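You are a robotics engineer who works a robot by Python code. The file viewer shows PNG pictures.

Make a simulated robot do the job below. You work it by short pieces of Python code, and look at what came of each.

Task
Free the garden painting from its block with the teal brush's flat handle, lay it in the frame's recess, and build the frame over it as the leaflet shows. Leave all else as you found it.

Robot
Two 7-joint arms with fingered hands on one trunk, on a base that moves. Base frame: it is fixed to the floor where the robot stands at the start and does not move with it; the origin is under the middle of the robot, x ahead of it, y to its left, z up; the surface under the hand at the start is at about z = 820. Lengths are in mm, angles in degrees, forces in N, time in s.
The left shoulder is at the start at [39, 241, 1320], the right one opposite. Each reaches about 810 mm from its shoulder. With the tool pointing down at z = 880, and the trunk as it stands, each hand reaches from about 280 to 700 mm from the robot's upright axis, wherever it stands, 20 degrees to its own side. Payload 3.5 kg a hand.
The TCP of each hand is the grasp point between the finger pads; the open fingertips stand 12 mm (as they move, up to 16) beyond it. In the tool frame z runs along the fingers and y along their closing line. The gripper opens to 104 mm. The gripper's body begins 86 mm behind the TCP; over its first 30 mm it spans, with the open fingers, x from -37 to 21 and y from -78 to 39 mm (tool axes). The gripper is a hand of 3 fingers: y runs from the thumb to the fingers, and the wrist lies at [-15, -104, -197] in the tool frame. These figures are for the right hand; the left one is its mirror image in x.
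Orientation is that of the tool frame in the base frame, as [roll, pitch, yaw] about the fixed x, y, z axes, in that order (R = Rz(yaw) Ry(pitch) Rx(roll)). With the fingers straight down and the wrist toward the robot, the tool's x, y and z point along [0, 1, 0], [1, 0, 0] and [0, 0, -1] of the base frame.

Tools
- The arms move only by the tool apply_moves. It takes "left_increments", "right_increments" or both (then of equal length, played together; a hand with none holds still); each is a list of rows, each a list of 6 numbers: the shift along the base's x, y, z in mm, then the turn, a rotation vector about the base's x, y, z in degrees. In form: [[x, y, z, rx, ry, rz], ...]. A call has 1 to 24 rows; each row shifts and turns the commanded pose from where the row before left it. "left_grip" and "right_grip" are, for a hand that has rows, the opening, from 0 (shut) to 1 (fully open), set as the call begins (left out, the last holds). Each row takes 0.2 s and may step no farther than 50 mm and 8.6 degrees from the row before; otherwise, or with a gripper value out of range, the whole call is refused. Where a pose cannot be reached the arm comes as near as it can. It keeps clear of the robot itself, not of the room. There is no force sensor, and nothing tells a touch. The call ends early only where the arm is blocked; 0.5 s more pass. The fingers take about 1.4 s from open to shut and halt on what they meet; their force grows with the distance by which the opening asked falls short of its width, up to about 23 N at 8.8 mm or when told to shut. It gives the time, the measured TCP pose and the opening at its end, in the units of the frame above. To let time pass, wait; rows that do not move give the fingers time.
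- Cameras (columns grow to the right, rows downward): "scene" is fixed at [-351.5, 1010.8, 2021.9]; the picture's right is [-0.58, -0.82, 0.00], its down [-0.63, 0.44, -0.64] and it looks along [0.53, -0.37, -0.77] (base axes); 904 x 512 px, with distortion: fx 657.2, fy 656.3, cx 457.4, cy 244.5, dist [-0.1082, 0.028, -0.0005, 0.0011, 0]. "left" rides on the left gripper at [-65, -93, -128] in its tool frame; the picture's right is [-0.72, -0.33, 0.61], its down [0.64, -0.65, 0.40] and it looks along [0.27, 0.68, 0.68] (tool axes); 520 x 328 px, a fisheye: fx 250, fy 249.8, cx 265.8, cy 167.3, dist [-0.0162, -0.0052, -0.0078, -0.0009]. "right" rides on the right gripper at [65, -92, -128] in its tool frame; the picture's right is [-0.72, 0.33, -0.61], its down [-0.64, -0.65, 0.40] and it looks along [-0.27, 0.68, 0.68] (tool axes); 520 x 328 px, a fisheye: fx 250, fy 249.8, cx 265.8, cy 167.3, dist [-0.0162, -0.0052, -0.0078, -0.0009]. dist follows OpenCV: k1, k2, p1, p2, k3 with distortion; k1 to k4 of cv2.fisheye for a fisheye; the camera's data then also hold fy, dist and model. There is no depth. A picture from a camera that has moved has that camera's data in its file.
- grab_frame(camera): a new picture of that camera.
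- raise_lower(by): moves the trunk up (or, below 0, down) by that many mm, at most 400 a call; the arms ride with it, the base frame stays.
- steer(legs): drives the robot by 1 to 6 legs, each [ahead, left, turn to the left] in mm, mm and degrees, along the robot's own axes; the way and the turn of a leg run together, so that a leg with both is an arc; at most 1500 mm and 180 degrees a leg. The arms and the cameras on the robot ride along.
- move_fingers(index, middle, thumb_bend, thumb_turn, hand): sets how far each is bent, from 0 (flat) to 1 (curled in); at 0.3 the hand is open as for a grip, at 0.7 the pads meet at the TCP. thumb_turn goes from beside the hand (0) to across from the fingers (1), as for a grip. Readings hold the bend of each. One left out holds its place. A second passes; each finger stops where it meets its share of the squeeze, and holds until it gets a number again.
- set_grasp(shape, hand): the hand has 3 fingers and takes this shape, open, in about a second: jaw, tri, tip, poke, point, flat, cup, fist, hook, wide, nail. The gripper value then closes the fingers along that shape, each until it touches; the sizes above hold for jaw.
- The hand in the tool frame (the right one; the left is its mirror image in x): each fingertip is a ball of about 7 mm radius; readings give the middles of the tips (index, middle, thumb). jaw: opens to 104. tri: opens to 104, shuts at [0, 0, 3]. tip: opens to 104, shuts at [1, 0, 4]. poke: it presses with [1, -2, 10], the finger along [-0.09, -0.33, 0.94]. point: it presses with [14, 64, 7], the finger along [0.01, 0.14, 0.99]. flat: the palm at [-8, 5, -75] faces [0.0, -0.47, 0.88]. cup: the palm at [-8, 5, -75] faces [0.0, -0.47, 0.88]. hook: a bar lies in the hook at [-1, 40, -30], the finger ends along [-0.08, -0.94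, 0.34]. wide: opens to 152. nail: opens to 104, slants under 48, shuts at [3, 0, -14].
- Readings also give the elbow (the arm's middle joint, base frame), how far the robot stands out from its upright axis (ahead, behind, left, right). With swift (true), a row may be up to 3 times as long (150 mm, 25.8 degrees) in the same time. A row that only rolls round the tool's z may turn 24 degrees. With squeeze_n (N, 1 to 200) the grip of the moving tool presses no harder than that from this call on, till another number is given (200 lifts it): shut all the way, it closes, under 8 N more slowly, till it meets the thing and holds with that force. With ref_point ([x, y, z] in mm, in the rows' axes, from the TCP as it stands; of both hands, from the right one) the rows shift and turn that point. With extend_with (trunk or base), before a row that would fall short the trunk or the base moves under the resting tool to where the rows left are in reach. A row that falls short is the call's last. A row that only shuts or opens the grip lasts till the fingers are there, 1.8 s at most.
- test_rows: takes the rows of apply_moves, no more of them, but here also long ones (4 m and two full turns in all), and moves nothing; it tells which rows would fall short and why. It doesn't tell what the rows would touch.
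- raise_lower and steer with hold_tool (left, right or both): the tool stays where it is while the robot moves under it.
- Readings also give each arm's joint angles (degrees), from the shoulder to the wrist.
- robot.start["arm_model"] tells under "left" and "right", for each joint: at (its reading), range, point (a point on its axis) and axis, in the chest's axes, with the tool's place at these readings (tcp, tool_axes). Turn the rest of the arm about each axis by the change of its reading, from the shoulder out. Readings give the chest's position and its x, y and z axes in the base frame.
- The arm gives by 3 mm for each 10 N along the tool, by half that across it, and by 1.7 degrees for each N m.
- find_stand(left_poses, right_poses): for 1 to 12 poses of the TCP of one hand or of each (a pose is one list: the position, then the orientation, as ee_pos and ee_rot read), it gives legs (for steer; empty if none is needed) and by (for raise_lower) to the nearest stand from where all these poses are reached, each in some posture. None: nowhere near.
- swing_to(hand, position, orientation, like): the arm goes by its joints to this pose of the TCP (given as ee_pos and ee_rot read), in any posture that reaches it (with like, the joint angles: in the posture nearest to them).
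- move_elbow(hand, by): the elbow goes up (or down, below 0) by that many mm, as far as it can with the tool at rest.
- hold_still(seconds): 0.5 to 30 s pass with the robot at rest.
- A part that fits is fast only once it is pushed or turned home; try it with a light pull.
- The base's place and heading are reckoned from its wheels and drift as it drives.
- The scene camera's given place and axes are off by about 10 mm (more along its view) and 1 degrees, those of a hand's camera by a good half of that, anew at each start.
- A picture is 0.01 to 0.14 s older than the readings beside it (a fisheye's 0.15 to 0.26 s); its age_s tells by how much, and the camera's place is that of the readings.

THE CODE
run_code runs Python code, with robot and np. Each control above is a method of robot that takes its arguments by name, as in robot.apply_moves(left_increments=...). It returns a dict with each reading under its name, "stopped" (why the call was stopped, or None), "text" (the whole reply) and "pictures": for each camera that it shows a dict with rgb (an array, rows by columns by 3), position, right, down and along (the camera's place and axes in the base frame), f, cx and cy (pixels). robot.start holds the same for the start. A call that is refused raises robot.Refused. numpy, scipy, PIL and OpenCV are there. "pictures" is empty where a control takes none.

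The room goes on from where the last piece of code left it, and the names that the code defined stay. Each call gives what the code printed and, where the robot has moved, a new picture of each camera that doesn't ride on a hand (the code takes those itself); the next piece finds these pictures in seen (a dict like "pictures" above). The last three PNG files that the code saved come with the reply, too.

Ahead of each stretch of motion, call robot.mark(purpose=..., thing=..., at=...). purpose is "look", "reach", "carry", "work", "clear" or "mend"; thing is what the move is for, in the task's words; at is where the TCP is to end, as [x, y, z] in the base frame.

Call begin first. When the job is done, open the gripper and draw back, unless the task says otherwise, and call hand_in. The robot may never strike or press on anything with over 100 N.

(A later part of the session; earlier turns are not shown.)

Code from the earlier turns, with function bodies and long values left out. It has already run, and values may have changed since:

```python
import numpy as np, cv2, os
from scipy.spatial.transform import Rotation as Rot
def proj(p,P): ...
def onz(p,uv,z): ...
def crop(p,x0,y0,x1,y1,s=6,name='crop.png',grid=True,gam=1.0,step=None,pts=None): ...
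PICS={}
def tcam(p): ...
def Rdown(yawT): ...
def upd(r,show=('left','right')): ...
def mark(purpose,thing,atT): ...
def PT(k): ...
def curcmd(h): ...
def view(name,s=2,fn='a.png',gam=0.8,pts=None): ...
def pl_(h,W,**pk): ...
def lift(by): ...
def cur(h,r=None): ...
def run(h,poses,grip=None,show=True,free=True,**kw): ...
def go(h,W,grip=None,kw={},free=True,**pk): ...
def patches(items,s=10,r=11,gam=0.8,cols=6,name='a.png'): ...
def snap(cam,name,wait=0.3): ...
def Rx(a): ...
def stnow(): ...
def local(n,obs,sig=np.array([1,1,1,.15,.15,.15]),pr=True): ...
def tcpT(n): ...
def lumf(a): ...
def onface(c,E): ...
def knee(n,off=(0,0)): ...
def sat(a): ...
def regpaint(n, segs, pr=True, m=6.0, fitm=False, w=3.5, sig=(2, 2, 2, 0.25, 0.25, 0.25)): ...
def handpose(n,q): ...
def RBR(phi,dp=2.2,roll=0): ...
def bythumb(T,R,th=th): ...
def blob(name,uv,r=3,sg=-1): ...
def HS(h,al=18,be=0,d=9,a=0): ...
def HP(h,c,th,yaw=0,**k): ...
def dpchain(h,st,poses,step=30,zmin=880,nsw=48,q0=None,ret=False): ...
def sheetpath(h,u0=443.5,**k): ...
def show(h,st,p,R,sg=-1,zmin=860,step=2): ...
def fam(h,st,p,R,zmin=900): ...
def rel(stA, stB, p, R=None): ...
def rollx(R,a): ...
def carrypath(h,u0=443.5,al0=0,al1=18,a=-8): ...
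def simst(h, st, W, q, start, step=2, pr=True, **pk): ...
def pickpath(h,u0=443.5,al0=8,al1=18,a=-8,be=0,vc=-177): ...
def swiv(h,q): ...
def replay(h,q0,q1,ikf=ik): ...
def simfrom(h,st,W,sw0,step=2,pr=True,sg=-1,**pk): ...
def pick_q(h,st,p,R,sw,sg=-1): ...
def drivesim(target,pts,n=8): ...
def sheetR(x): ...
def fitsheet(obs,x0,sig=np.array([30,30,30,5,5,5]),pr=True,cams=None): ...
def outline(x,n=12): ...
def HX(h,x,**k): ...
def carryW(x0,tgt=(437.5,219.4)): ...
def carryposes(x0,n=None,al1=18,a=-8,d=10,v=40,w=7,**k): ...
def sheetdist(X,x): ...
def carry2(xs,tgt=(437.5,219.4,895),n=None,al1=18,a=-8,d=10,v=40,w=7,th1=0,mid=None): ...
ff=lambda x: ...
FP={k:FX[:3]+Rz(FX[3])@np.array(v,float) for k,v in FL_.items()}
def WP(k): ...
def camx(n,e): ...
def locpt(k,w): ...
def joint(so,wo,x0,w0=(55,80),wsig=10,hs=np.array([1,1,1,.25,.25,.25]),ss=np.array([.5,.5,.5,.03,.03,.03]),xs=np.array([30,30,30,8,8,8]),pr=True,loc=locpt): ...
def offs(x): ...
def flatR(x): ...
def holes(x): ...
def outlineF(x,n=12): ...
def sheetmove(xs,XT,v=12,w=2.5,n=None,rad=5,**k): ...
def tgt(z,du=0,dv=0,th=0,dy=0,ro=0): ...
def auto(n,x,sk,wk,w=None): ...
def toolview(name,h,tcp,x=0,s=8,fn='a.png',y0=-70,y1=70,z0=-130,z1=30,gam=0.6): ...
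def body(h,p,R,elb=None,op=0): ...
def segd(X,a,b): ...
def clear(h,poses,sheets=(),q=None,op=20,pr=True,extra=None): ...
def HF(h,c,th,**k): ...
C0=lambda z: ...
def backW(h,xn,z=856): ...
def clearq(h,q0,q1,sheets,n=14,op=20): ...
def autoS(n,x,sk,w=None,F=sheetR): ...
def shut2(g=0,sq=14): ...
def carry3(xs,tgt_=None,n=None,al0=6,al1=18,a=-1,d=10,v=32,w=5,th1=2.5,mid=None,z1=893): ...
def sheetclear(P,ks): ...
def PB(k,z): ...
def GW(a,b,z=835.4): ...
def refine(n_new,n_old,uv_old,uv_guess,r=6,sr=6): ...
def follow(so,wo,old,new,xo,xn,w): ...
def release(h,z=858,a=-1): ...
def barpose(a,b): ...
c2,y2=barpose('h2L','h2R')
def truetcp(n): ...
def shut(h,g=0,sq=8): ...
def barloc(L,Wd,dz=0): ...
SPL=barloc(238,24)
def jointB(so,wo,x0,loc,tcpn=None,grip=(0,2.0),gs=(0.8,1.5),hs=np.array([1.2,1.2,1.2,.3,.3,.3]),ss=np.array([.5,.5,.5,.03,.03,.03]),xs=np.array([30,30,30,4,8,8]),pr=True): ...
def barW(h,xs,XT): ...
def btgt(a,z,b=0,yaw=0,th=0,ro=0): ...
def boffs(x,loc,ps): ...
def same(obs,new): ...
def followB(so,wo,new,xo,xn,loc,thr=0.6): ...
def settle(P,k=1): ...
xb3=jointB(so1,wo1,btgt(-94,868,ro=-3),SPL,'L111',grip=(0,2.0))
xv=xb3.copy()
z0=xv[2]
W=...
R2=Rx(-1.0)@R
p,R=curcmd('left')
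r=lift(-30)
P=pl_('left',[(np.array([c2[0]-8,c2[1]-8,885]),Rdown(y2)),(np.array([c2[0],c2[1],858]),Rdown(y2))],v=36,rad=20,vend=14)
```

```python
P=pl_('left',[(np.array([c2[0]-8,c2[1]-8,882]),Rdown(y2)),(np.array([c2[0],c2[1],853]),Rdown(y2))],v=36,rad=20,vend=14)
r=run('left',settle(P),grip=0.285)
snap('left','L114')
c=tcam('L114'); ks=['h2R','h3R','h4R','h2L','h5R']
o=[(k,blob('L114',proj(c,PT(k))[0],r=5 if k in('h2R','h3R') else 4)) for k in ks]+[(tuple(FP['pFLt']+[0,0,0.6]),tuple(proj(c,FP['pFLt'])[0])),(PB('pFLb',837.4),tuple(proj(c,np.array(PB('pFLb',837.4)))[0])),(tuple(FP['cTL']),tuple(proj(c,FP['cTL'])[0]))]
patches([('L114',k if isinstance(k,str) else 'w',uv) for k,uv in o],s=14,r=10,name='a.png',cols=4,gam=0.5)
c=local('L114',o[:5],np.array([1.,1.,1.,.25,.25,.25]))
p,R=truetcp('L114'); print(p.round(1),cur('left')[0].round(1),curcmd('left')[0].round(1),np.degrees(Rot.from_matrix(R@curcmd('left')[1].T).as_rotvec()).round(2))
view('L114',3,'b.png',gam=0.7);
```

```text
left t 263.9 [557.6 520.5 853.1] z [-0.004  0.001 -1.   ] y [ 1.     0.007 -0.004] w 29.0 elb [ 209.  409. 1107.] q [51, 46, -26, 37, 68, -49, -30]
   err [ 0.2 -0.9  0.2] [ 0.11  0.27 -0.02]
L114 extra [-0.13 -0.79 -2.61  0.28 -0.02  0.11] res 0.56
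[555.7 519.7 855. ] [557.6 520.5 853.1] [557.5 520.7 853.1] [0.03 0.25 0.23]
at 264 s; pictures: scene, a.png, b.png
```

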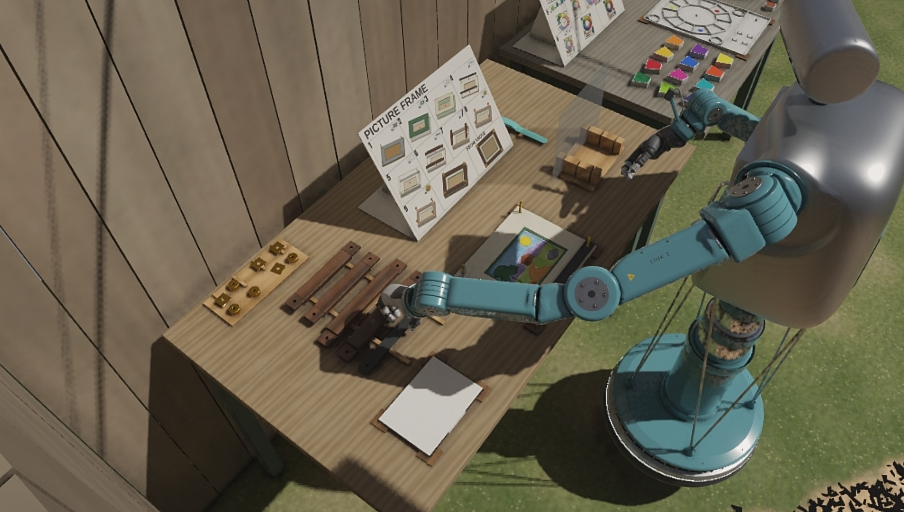

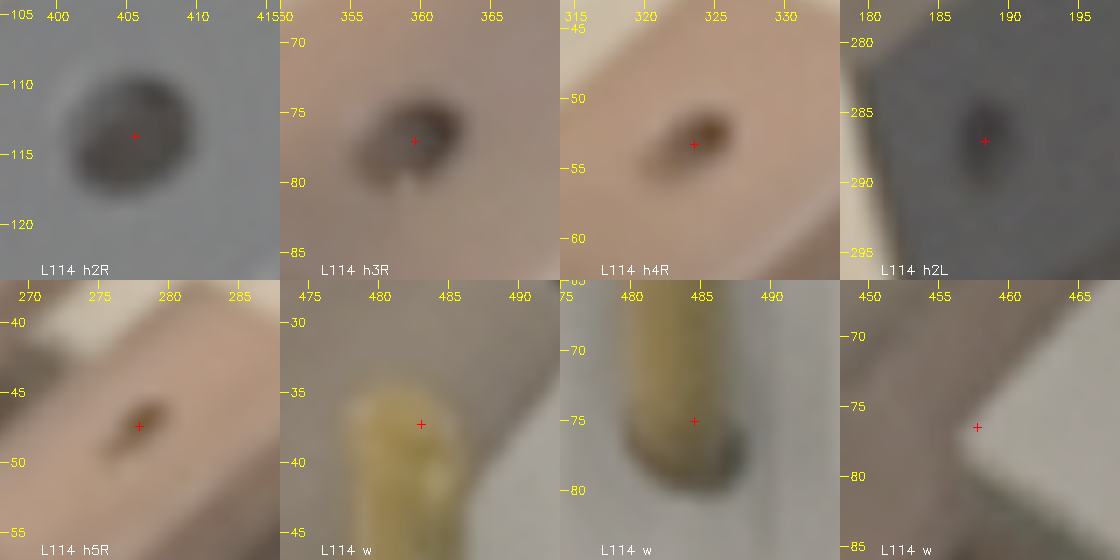

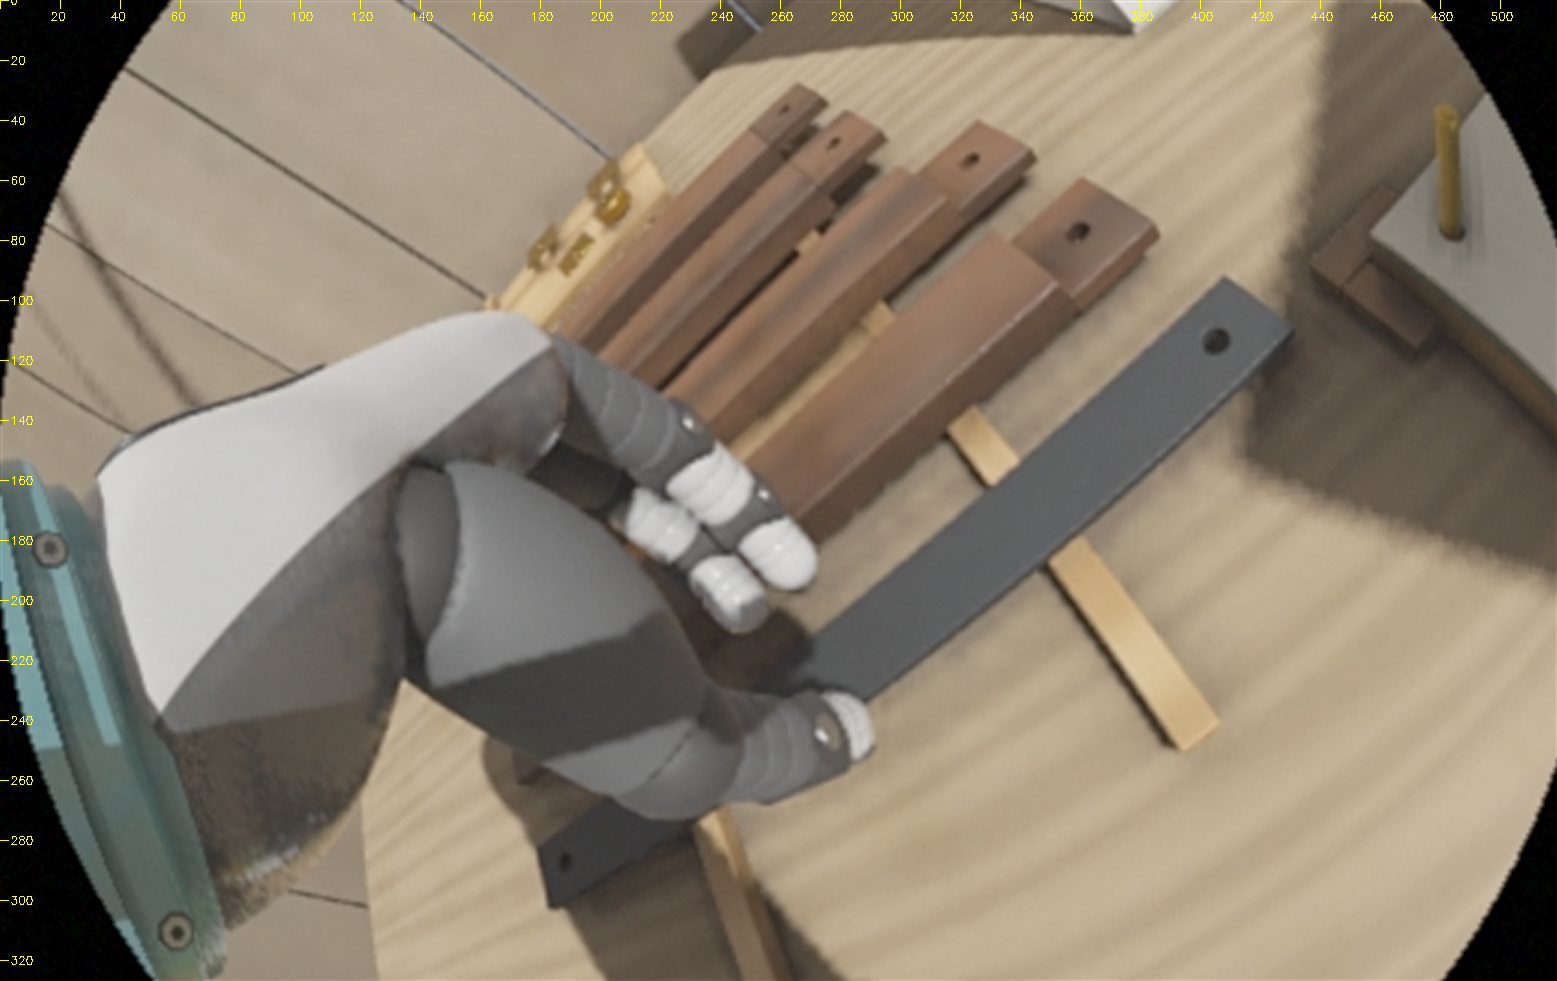

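```python
Rg=Rdown(y2-1.5)
r=go('left',[([558.8,521.8,845],Rg),([558.8,521.8,833.6],Rg)],v=9,rad=3)
r=shut('left',0,7)
mark('carry','second black spacer',[531.5,219.5,851])
p,R=curcmd('left')
P=pl_('left',[(p+[0,0,12],R),(p+[-3,-6,58],R)],v=16)
r=run('left',settle(P),free=False,squeeze_n=9)
snap('left','L115'); view('L115',3,'b.png'); print(r['left_fingertips'])
```

```text
left t 265.2 [562.8 521.2 842.2] z [ 0.019  0.005 -1.   ] y [ 1.    -0.018  0.019] w 29.0 elb [ 229.  393. 1112.] q [55, 42, -24, 26, 71, -46, -41]
!! err [3.9 0.8 8.6] [ 0.7 -0.9  0. ] time: 265.2
left_ee_pos: [332.6, 670.6, 841.8]
left_ee_rot: [178.9, -0.4, 109.0]
left_grip_width: 29.0
left_shape: jaw
left_bend: [0.59, 0.62, 0.59, 1.0]
left_fingertips: [[-6.2, 21.9, 3.4], [11.1, 17.4, 2.5], [-0.3, -23.3, 3.1]]
left_joint angles: [54.8, 42.5, -24.2, 26.4, 71.1, -46.5, -41.2]
left_elbow: [63.5, 434.6, 1111.8]
right_ee_pos: [320.3, 49.6, 967.0]
right_ee_rot: [-105.1, -30.0, 20.2]

left t 266.5 [563.2 521.8 843.3] z [ 0.014  0.001 -1.   ] y [ 1.    -0.015  0.014] w 3.9 elb [ 232.  394. 1115.] q [55, 42, -24, 26, 71, -47, -41]
  tips [[-5.3, 9.3, 4.5], [10.7, 13.6, 4.2], [-0.1, -10.8, 4.0]]
left t 268.1 [556.  516.3 890.3] z [-0.006  0.001 -1.   ] y [ 1.    -0.015 -0.006] w 4.5 elb [ 199.  420. 1117.] q [49, 50, -25, 47, 67, -54, -24]
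   err [ 0.2  0.5 -1.3] [0.03 0.35 0.21]
[[-7.0, 10.5, 4.9], [10.6, 9.7, 2.7], [-0.4, -8.5, 3.3]]
at 268 s; pictures: scene, b.png
```

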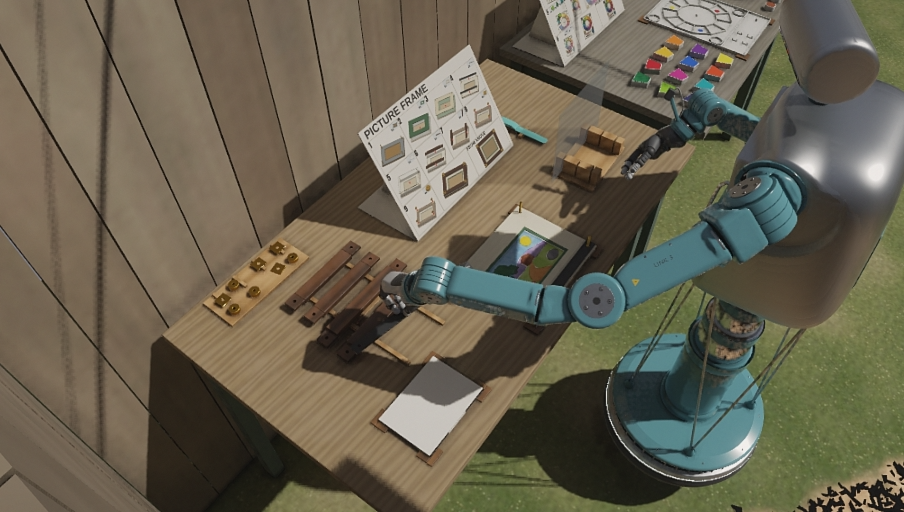

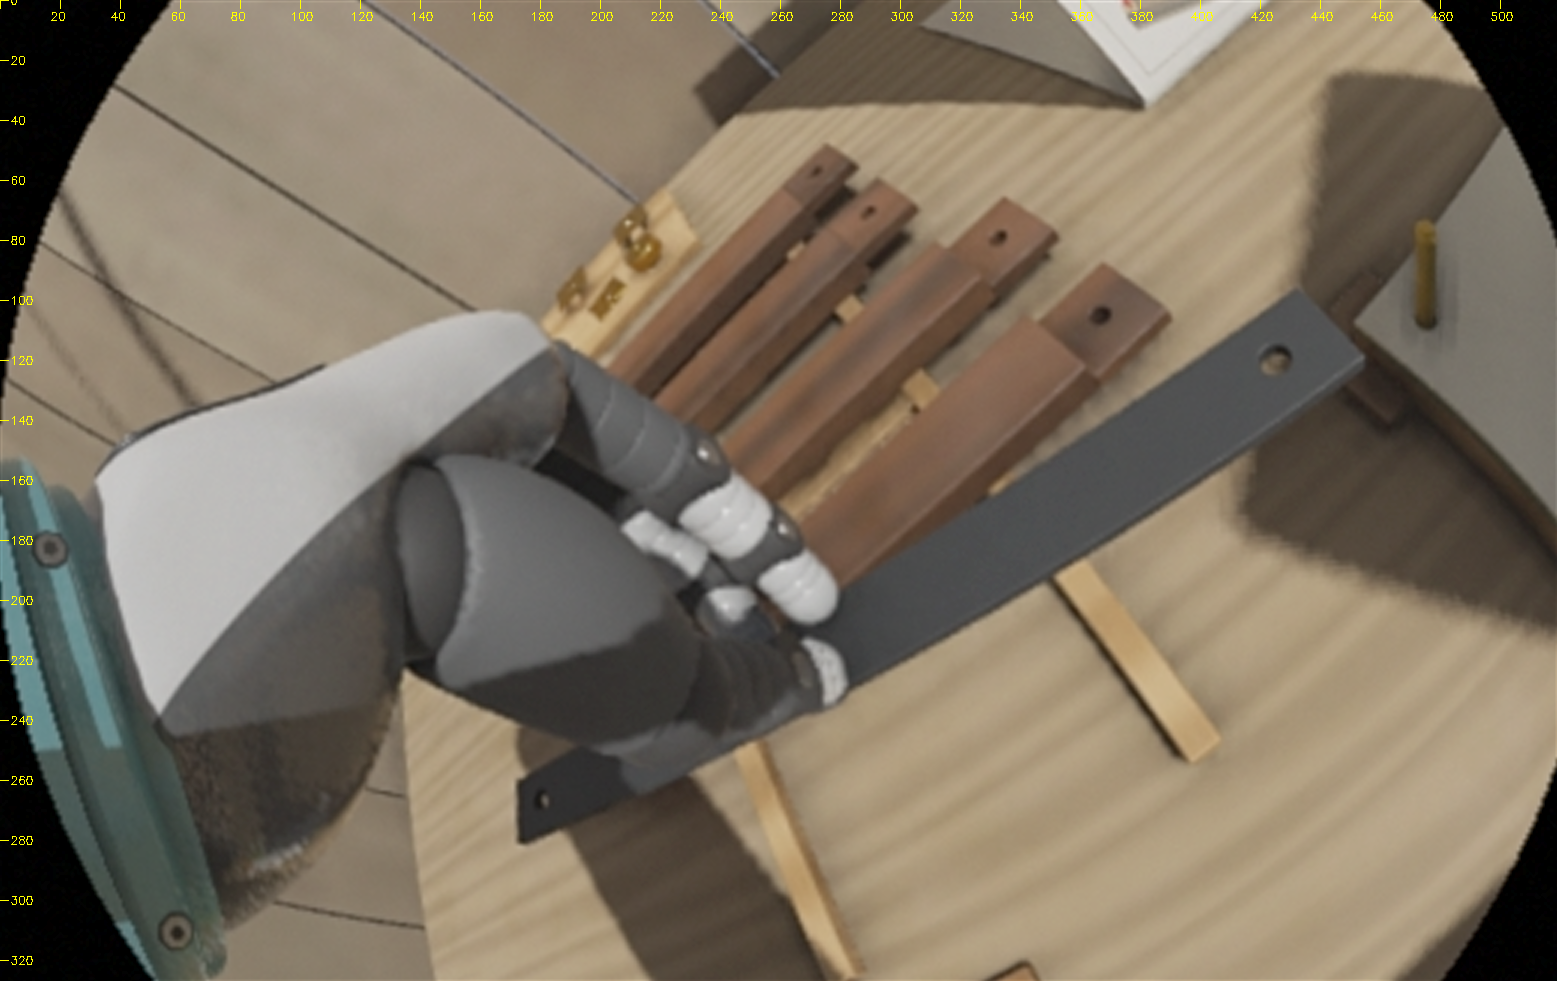

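```python
snap('scene','S115'); snap('right','R115')
c=tcam('L115')
for z in (833.5,860,880,886): a,b=onz(c,(425.2,119.8),z)[0],onz(c,(180.7,266.5),z)[0]; print(z,a.round(1),b.round(1),np.linalg.norm(a-b).round(1))
crop(PICS['L115'],190,140,340,280,s=9,name='a.png',gam=0.6); crop(PICS['S115'],320,250,470,400,s=9,name='b.png',gam=0.55); crop(PICS['R115'],40,120,200,290,s=8,name='c.png',gam=0.6);
print([(k,(proj(c,PT(k))[0]).round(1)) for k in('h3R','h4R','h5R')])
```

```text
833.5 [559.2 378.7 833.5] [615.  686.8 833.5] 313.1
860 [545.5 389.5 860. ] [593.2 652.7 860. ] 267.5
880 [535.1 397.5 880. ] [576.7 627.  880. ] 233.2
886 [532. 400. 886.] [571.7 619.2 886. ] 222.8
[('h3R', array([367.6, 104.6])), ('h4R', array([334.1,  78.7])), ('h5R', array([289.8,  70.1]))]
at 268 s; pictures: a.png, b.png, c.png
```

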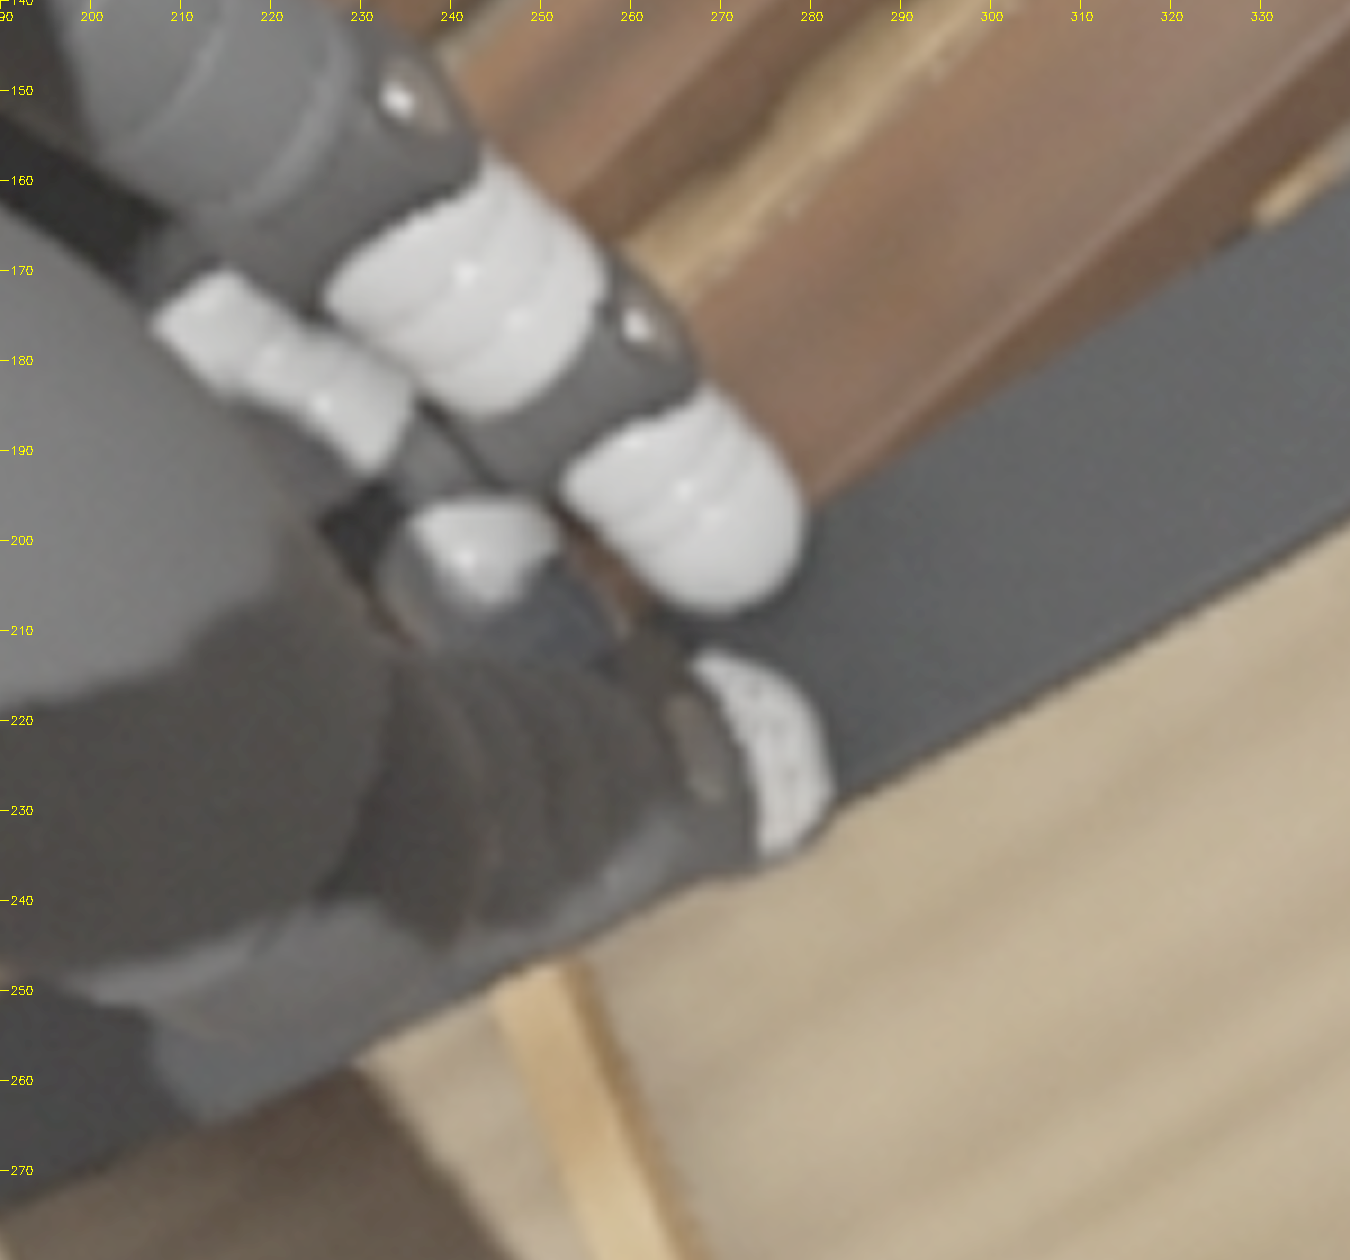

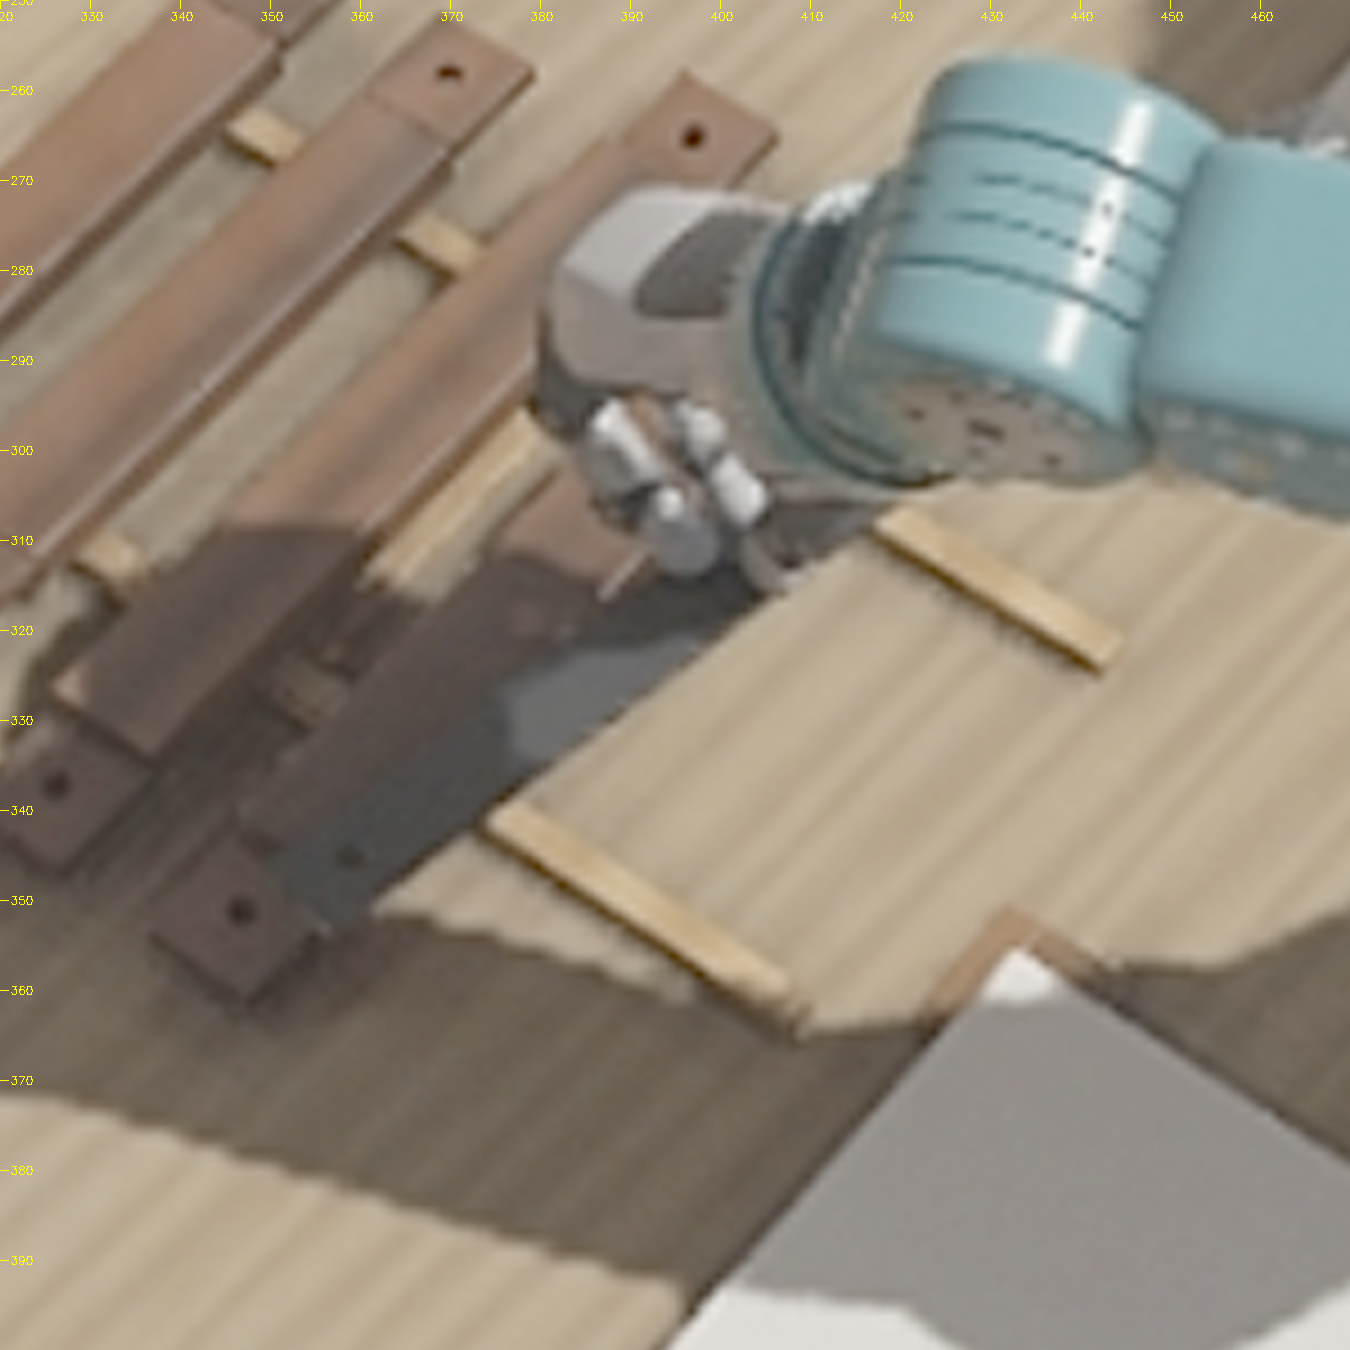

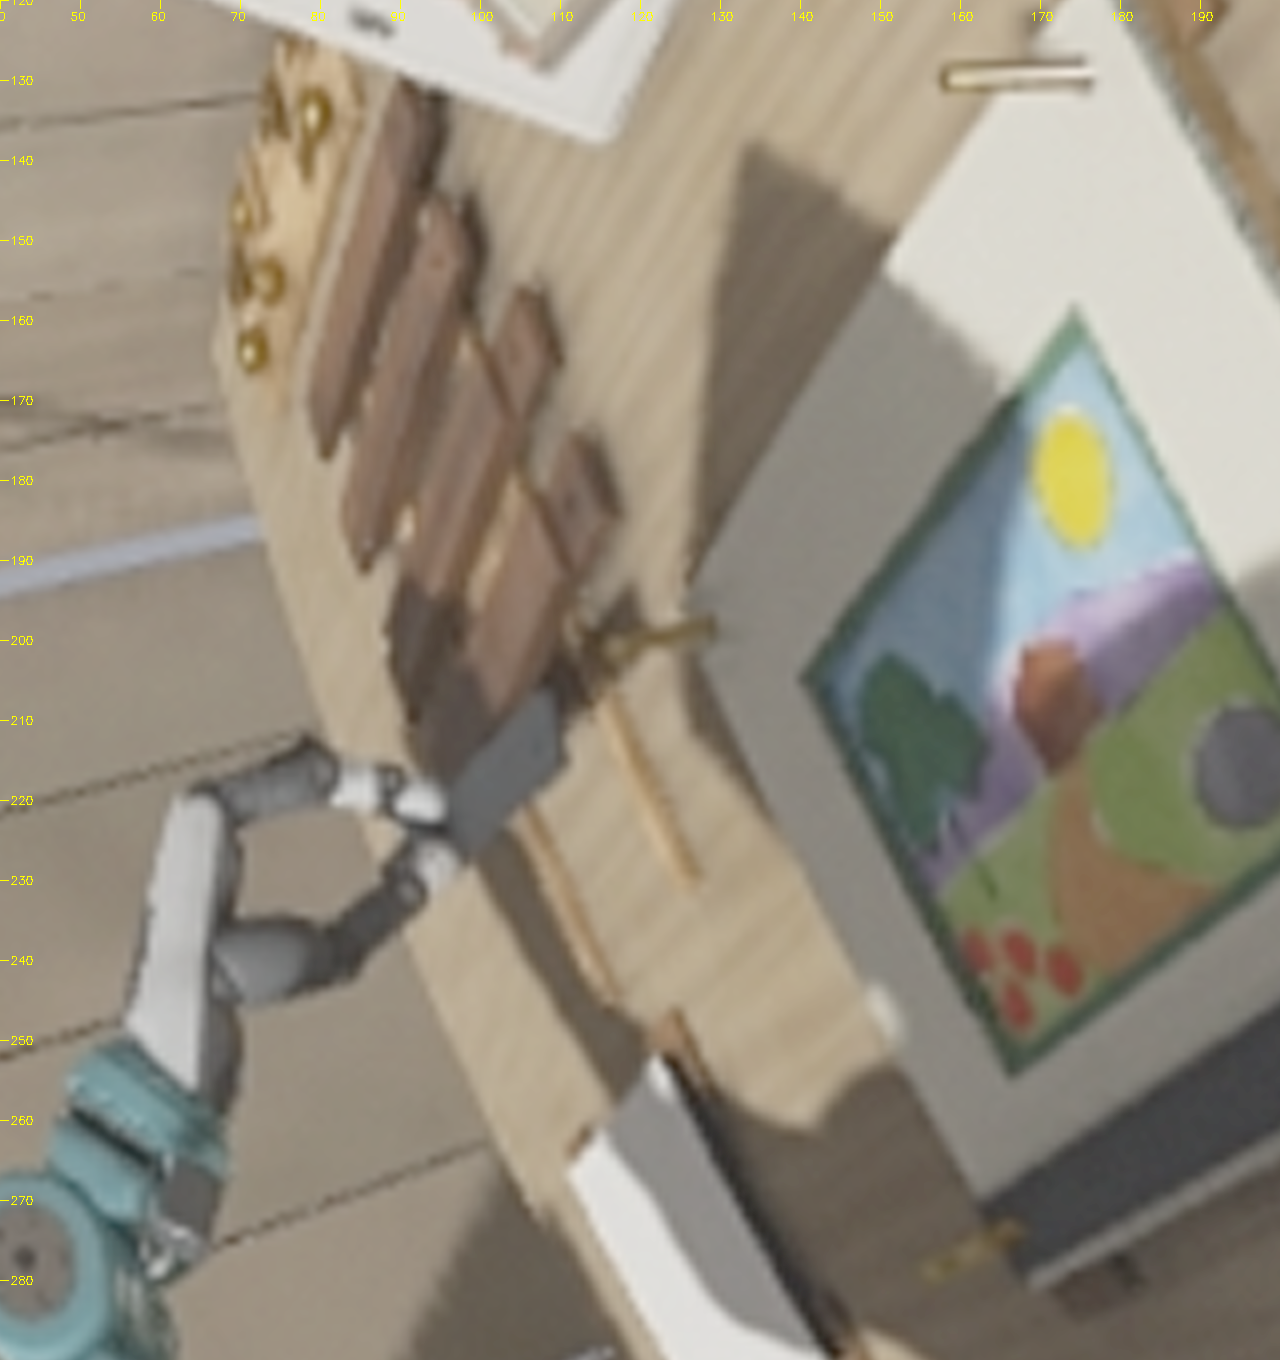

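```python
so=[('L115','hR',(425.1,119.8)),('L115','hL',(180.7,266.5)),('L115','LF',(172.3,260.3),.6),('L115','LN',(173.5,281),.6),('L115','RF',(432.5,96),.6),('L115','RN',(454.7,120),.6),('S115','hL',(358.8,345.3),.6),('S115','LN',(356.5,353.8),.8)]
wo=[('L115','h3R',blob('L115',(367.3,105),r=5)),('L115','h4R',blob('L115',(333,79),r=4)),('L115',tuple(FP['pFLt']+[0,0,.6]),(475,76.5),.6),('L115',PB('pFLb',837.4),(475.5,106.3),.6),('S115','h3L',blob('S115',(346.8,351.2))),('S115','h4L',blob('S115',(326.3,337.2)))]
patches([(o[0],o[1] if isinstance(o[1],str) else 'w',o[2]) for o in so+wo],s=14,r=10,name='a.png',cols=7,gam=0.5)
xb=jointB(so,wo,[556,512,877,0,-10,0],SPL,'L115',grip=(0,12),gs=(6,6))
```

```text
x [557.1  513.56 877.48  -1.43 -10.68  -0.77] sd [0.73 0.76 1.16 1.66 0.34 0.53]
{'L115': [0.37, 0.05, -0.38, -0.06, -0.11, 0.11], 'S115': [0.06, 0.08, 0.0, 0.01, -0.01, 0.0]}
[]
in tool [-2.   1.6 12.7] true tcp [555.6 515.6 890.2] cmd [555.8 515.8 891.6]
at 268 s; pictures: a.png
```

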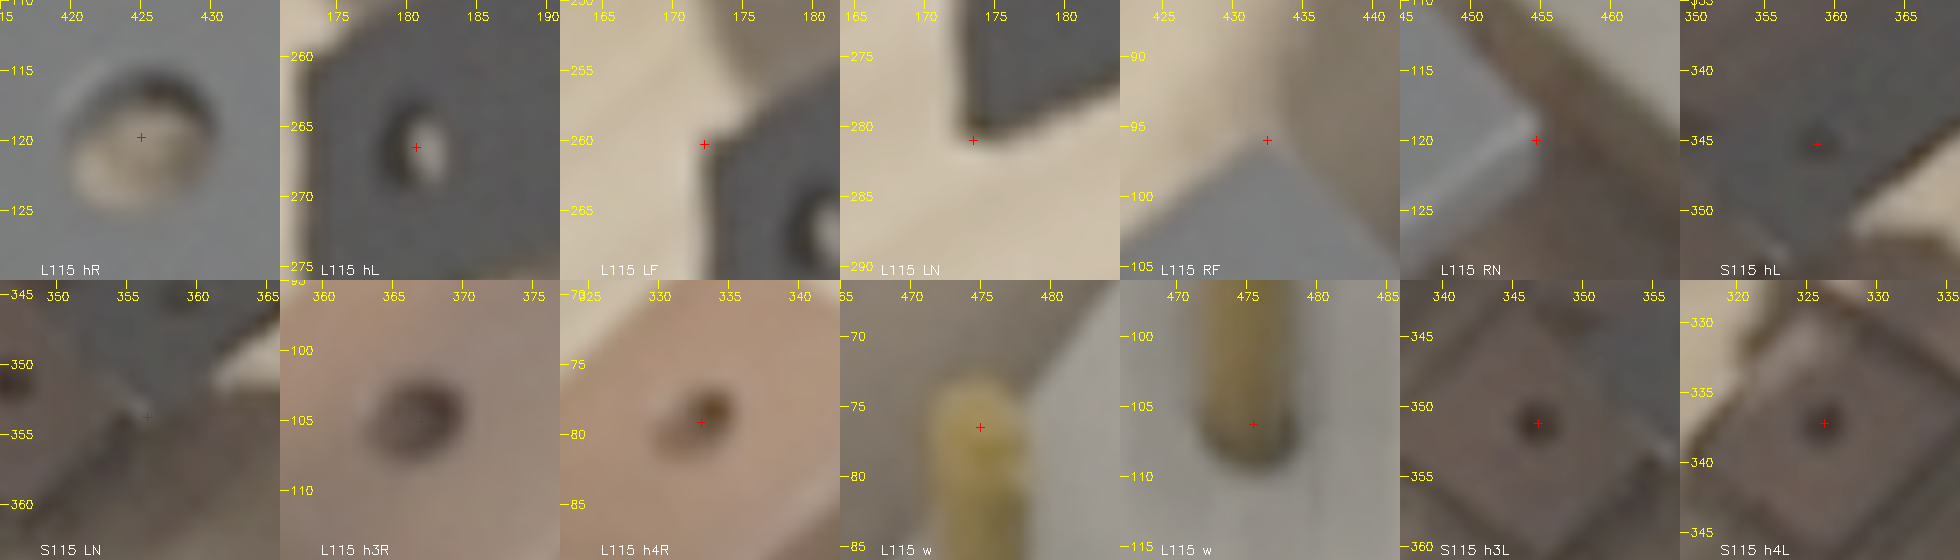

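```python
mark('mend','second black spacer',[528,521,834.5])
xv=xb.copy(); xv[3]=0; xv[5]=0
W=barW('left',xv,[np.array([530,520,850,0,0,0]),np.array([528,521,834.3,0,0.2,0])])
P=pl_('left',W,v=14,w=4,rad=8,vend=4); print(len(P))
r=run('left',P,free=False)
def opn(h,g,**k):
    r=robot.apply_moves(**{h+'_increments':[[0]*6],h+'_grip':g},**k); upd(r,(h,)); print('  tips',r[h+'_fingertips']); return r
snap('left','L116')
r=opn('left',0.33)
snap('left','L117'); view('L116',3,'a.png'); view('L117',3,'b.png');
```

```text
8
left t 270.2 [526.3 523.6 848.2] z [-0.002 -0.001 -1.   ] y [ 0.986  0.167 -0.003] w 4.5 elb [ 159.  434. 1095.] q [37, 53, -24, 56, 60, -46, -6]
   err [ 0.   0.6 -0.2] [-0.04  0.14 -0.19]
left t 271.2 [526.5 523.6 848.6] z [-0.002 -0.    -1.   ] y [ 0.986  0.166 -0.003] w 35.3 elb [ 159.  434. 1095.] q [37, 53, -24, 56, 60, -47, -6]
  tips [[-6.3, 24.3, 4.2], [11.2, 24.3, 4.0], [0.4, -24.3, 2.8]]
at 271 s; pictures: scene, a.png, b.png
```

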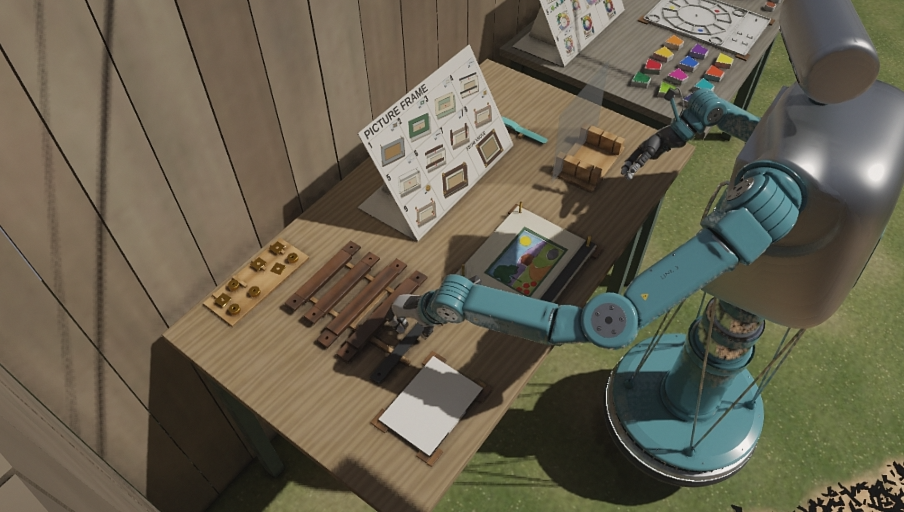

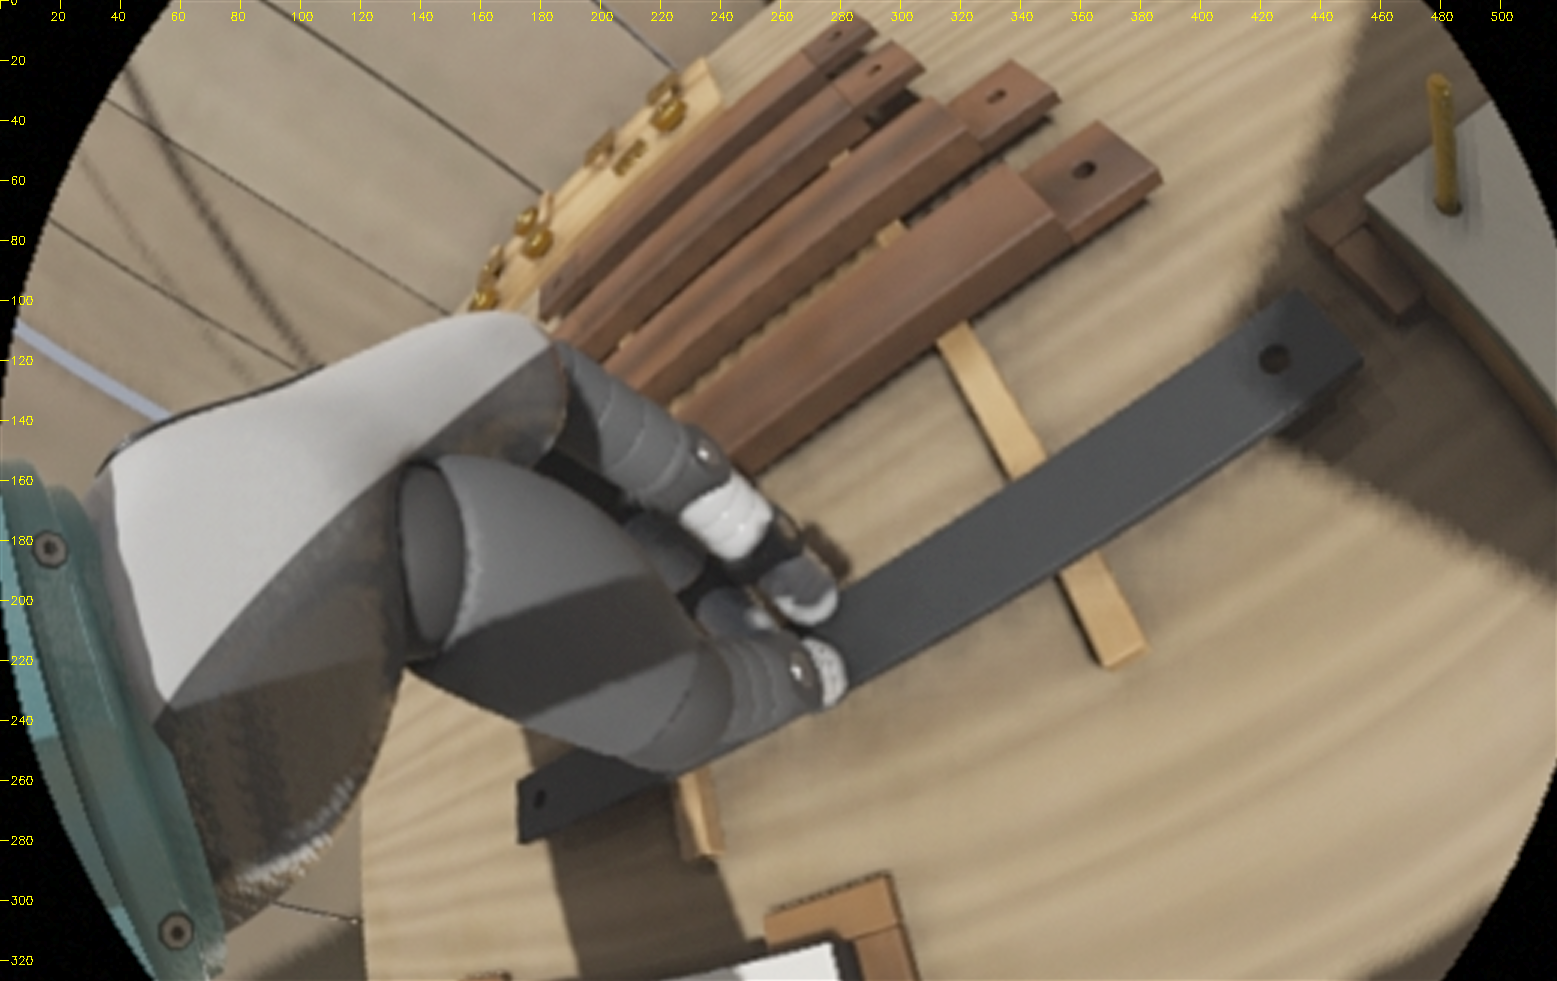

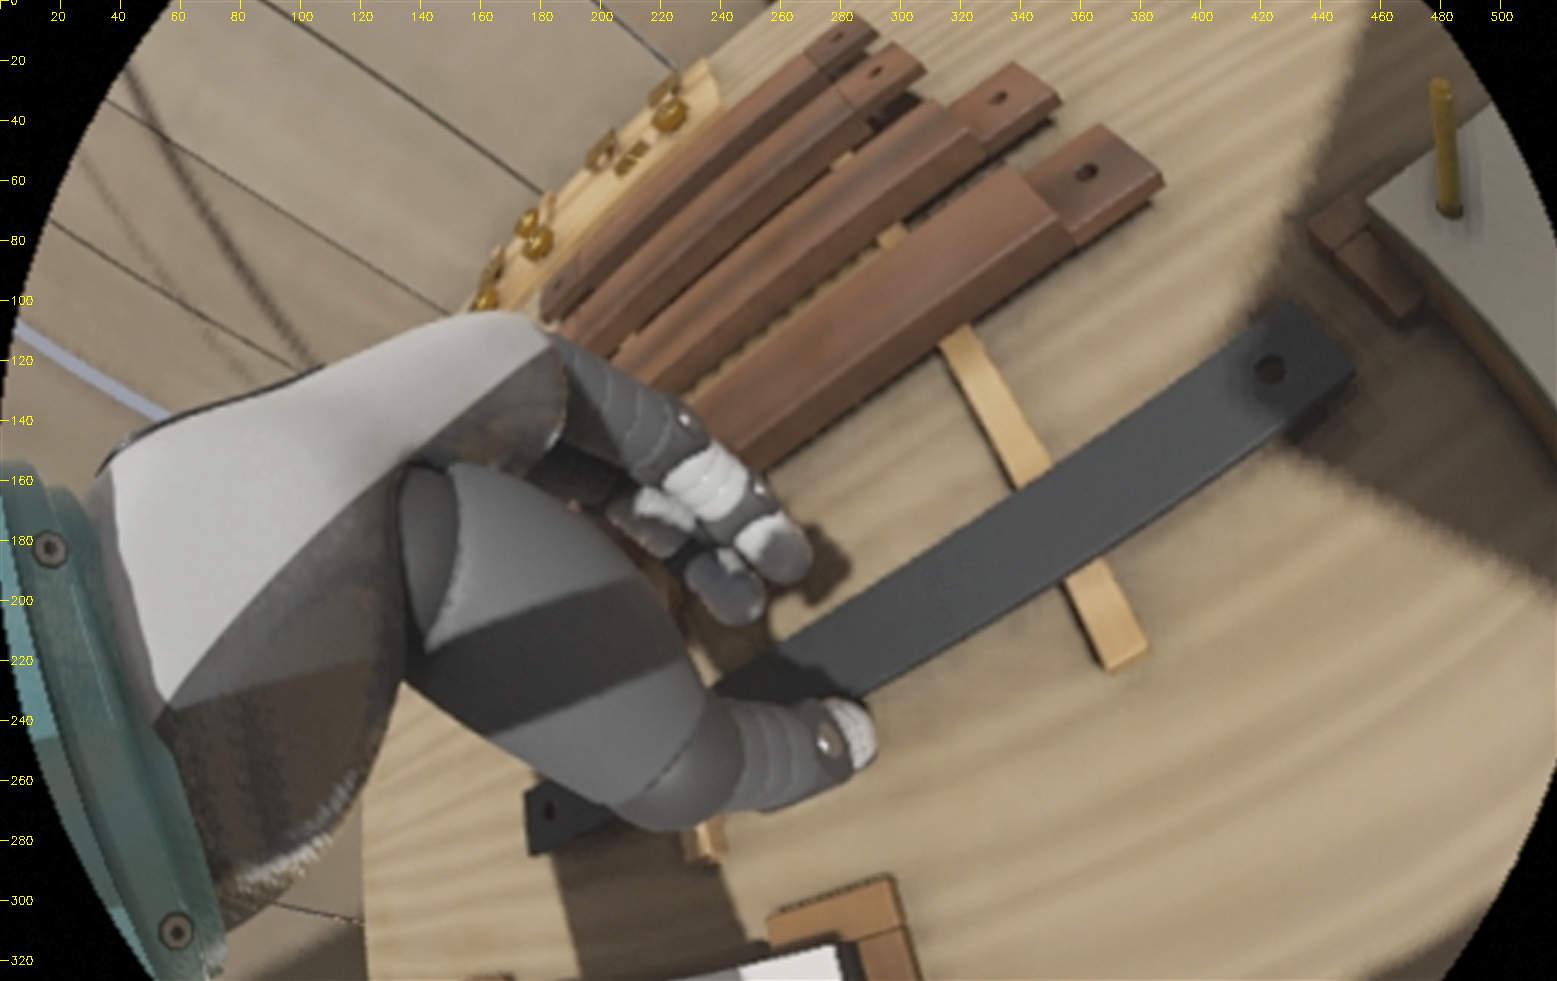

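```python
so=[('L117','hR',blob('L117',(423.7,123),r=6)),('L117','hL',blob('L117',(183,270.3),r=4)),('L117','LF',(174.5,263.5),.6),('L117','LN',(176.3,285),.6),('L117','RN',(452,123),.6)]
wo=[('L117','h3R',blob('L117',(363,57.3),r=5)),('L117','h4R',blob('L117',(333.3,32.6),r=4)),('L117',tuple(FP['pFLt']+[0,0,.6]),(480.3,29),.6),('L117',PB('pFLb',837.4),(483.3,69.5),.6),('L117','cTL',(455.3,67.3),.6)]
patches([(o[0],o[1] if isinstance(o[1],str) else 'w',o[2]) for o in so+wo],s=14,r=10,name='a.png',cols=5,gam=0.5)
xb=jointB(so,wo,[527,521,833.5,0,0,0],SPL,'L117',grip=(0,15),gs=(10,10),xs=np.array([30,30,.3,.1,8,.1]))
```

```text
x [527.23 522.11 833.38   0.     0.81  -0.02] sd [0.67 0.45 0.31 0.1  0.23 0.1 ]
{'L117': [0.3, -0.81, -1.24, 0.08, 0.02, -0.29]}
[]
in tool [-0.8  1.1 16.3] true tcp [526.1 522.7 849.7] cmd [526.3 523.  848.4]
at 271 s; pictures: a.png
```

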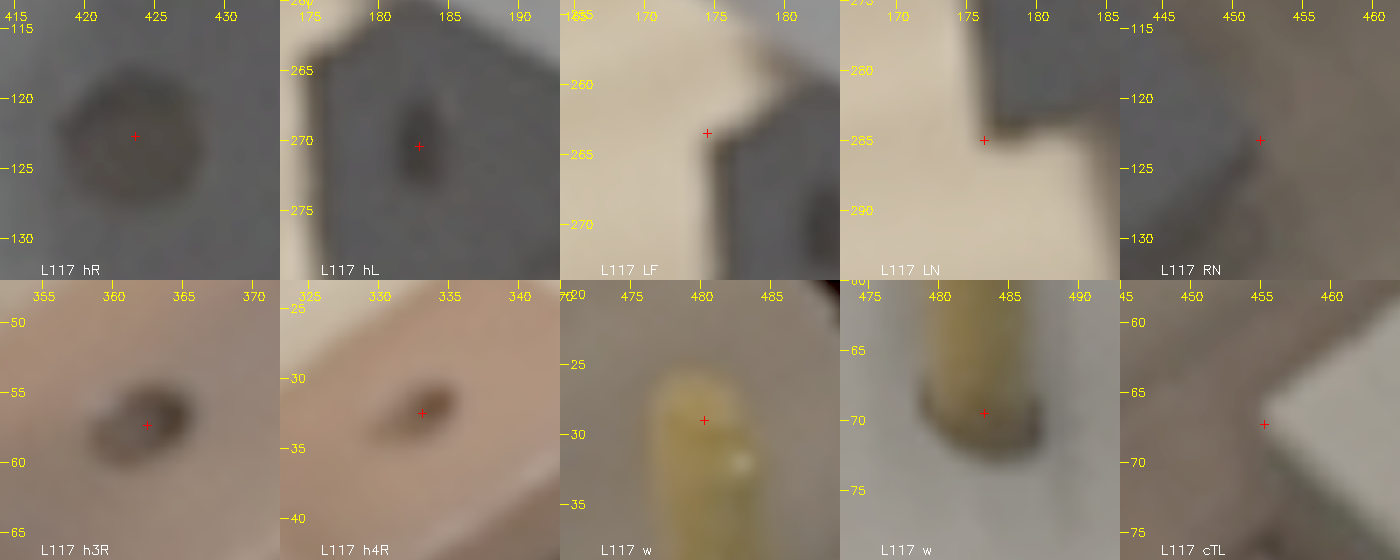

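```python
Rg=Rdown(xb[4]-1.4)
r=go('left',[([527.2,522,845],Rg),([527.2,522,834.2],Rg)],v=7,w=5,rad=2)
e=cur('left',r)[0]-curcmd('left')[0]
if np.linalg.norm(e)<2.5:
    r=shut('left',0,7)
    if r['left_grip_width']>17:
        mark('carry','second black spacer',[531.5,219.5,851])
        p,R=curcmd('left')
        P=pl_('left',[(p+[0,0,12],R),(p+[0,-6,58],R)],v=16)
        r=run('left',settle(P),free=False,squeeze_n=9)
snap('left','L118'); view('L118',3,'b.png'); print(r['left_fingertips'])
```

```text
left t 272.6 [527.7 522.7 834.5] z [-0.002  0.001 -1.   ] y [ 1.    -0.009 -0.002] w 35.8 elb [ 174.  420. 1092.] q [41, 50, -23, 46, 71, -47, -28]
   err [0.7 1.1 0.4] [0.07 0.18 0.11]
left t 274.0 [527.5 523.3 834.1] z [-0.004  0.001 -1.   ] y [ 1.    -0.007 -0.004] w 22.3 elb [ 178.  424. 1094.] q [41, 50, -23, 46, 71, -47, -28]
  tips [[-6.3, 17.4, 3.0], [10.6, 17.0, 3.9], [-0.4, -18.0, 3.2]]
left t 275.5 [527.  517.3 891.6] z [-0.004  0.001 -1.   ] y [ 1.    -0.007 -0.004] w 20.7 elb [ 162.  447. 1118.] q [40, 57, -25, 59, 70, -52, -17]
   err [-0.4  0.9 -0.8] [0.05 0.19 0.16]
[[-6.2, 15.6, 3.2], [11.4, 15.6, 2.9], [-0.4, -18.0, 3.2]]
at 276 s; pictures: scene, b.png
```

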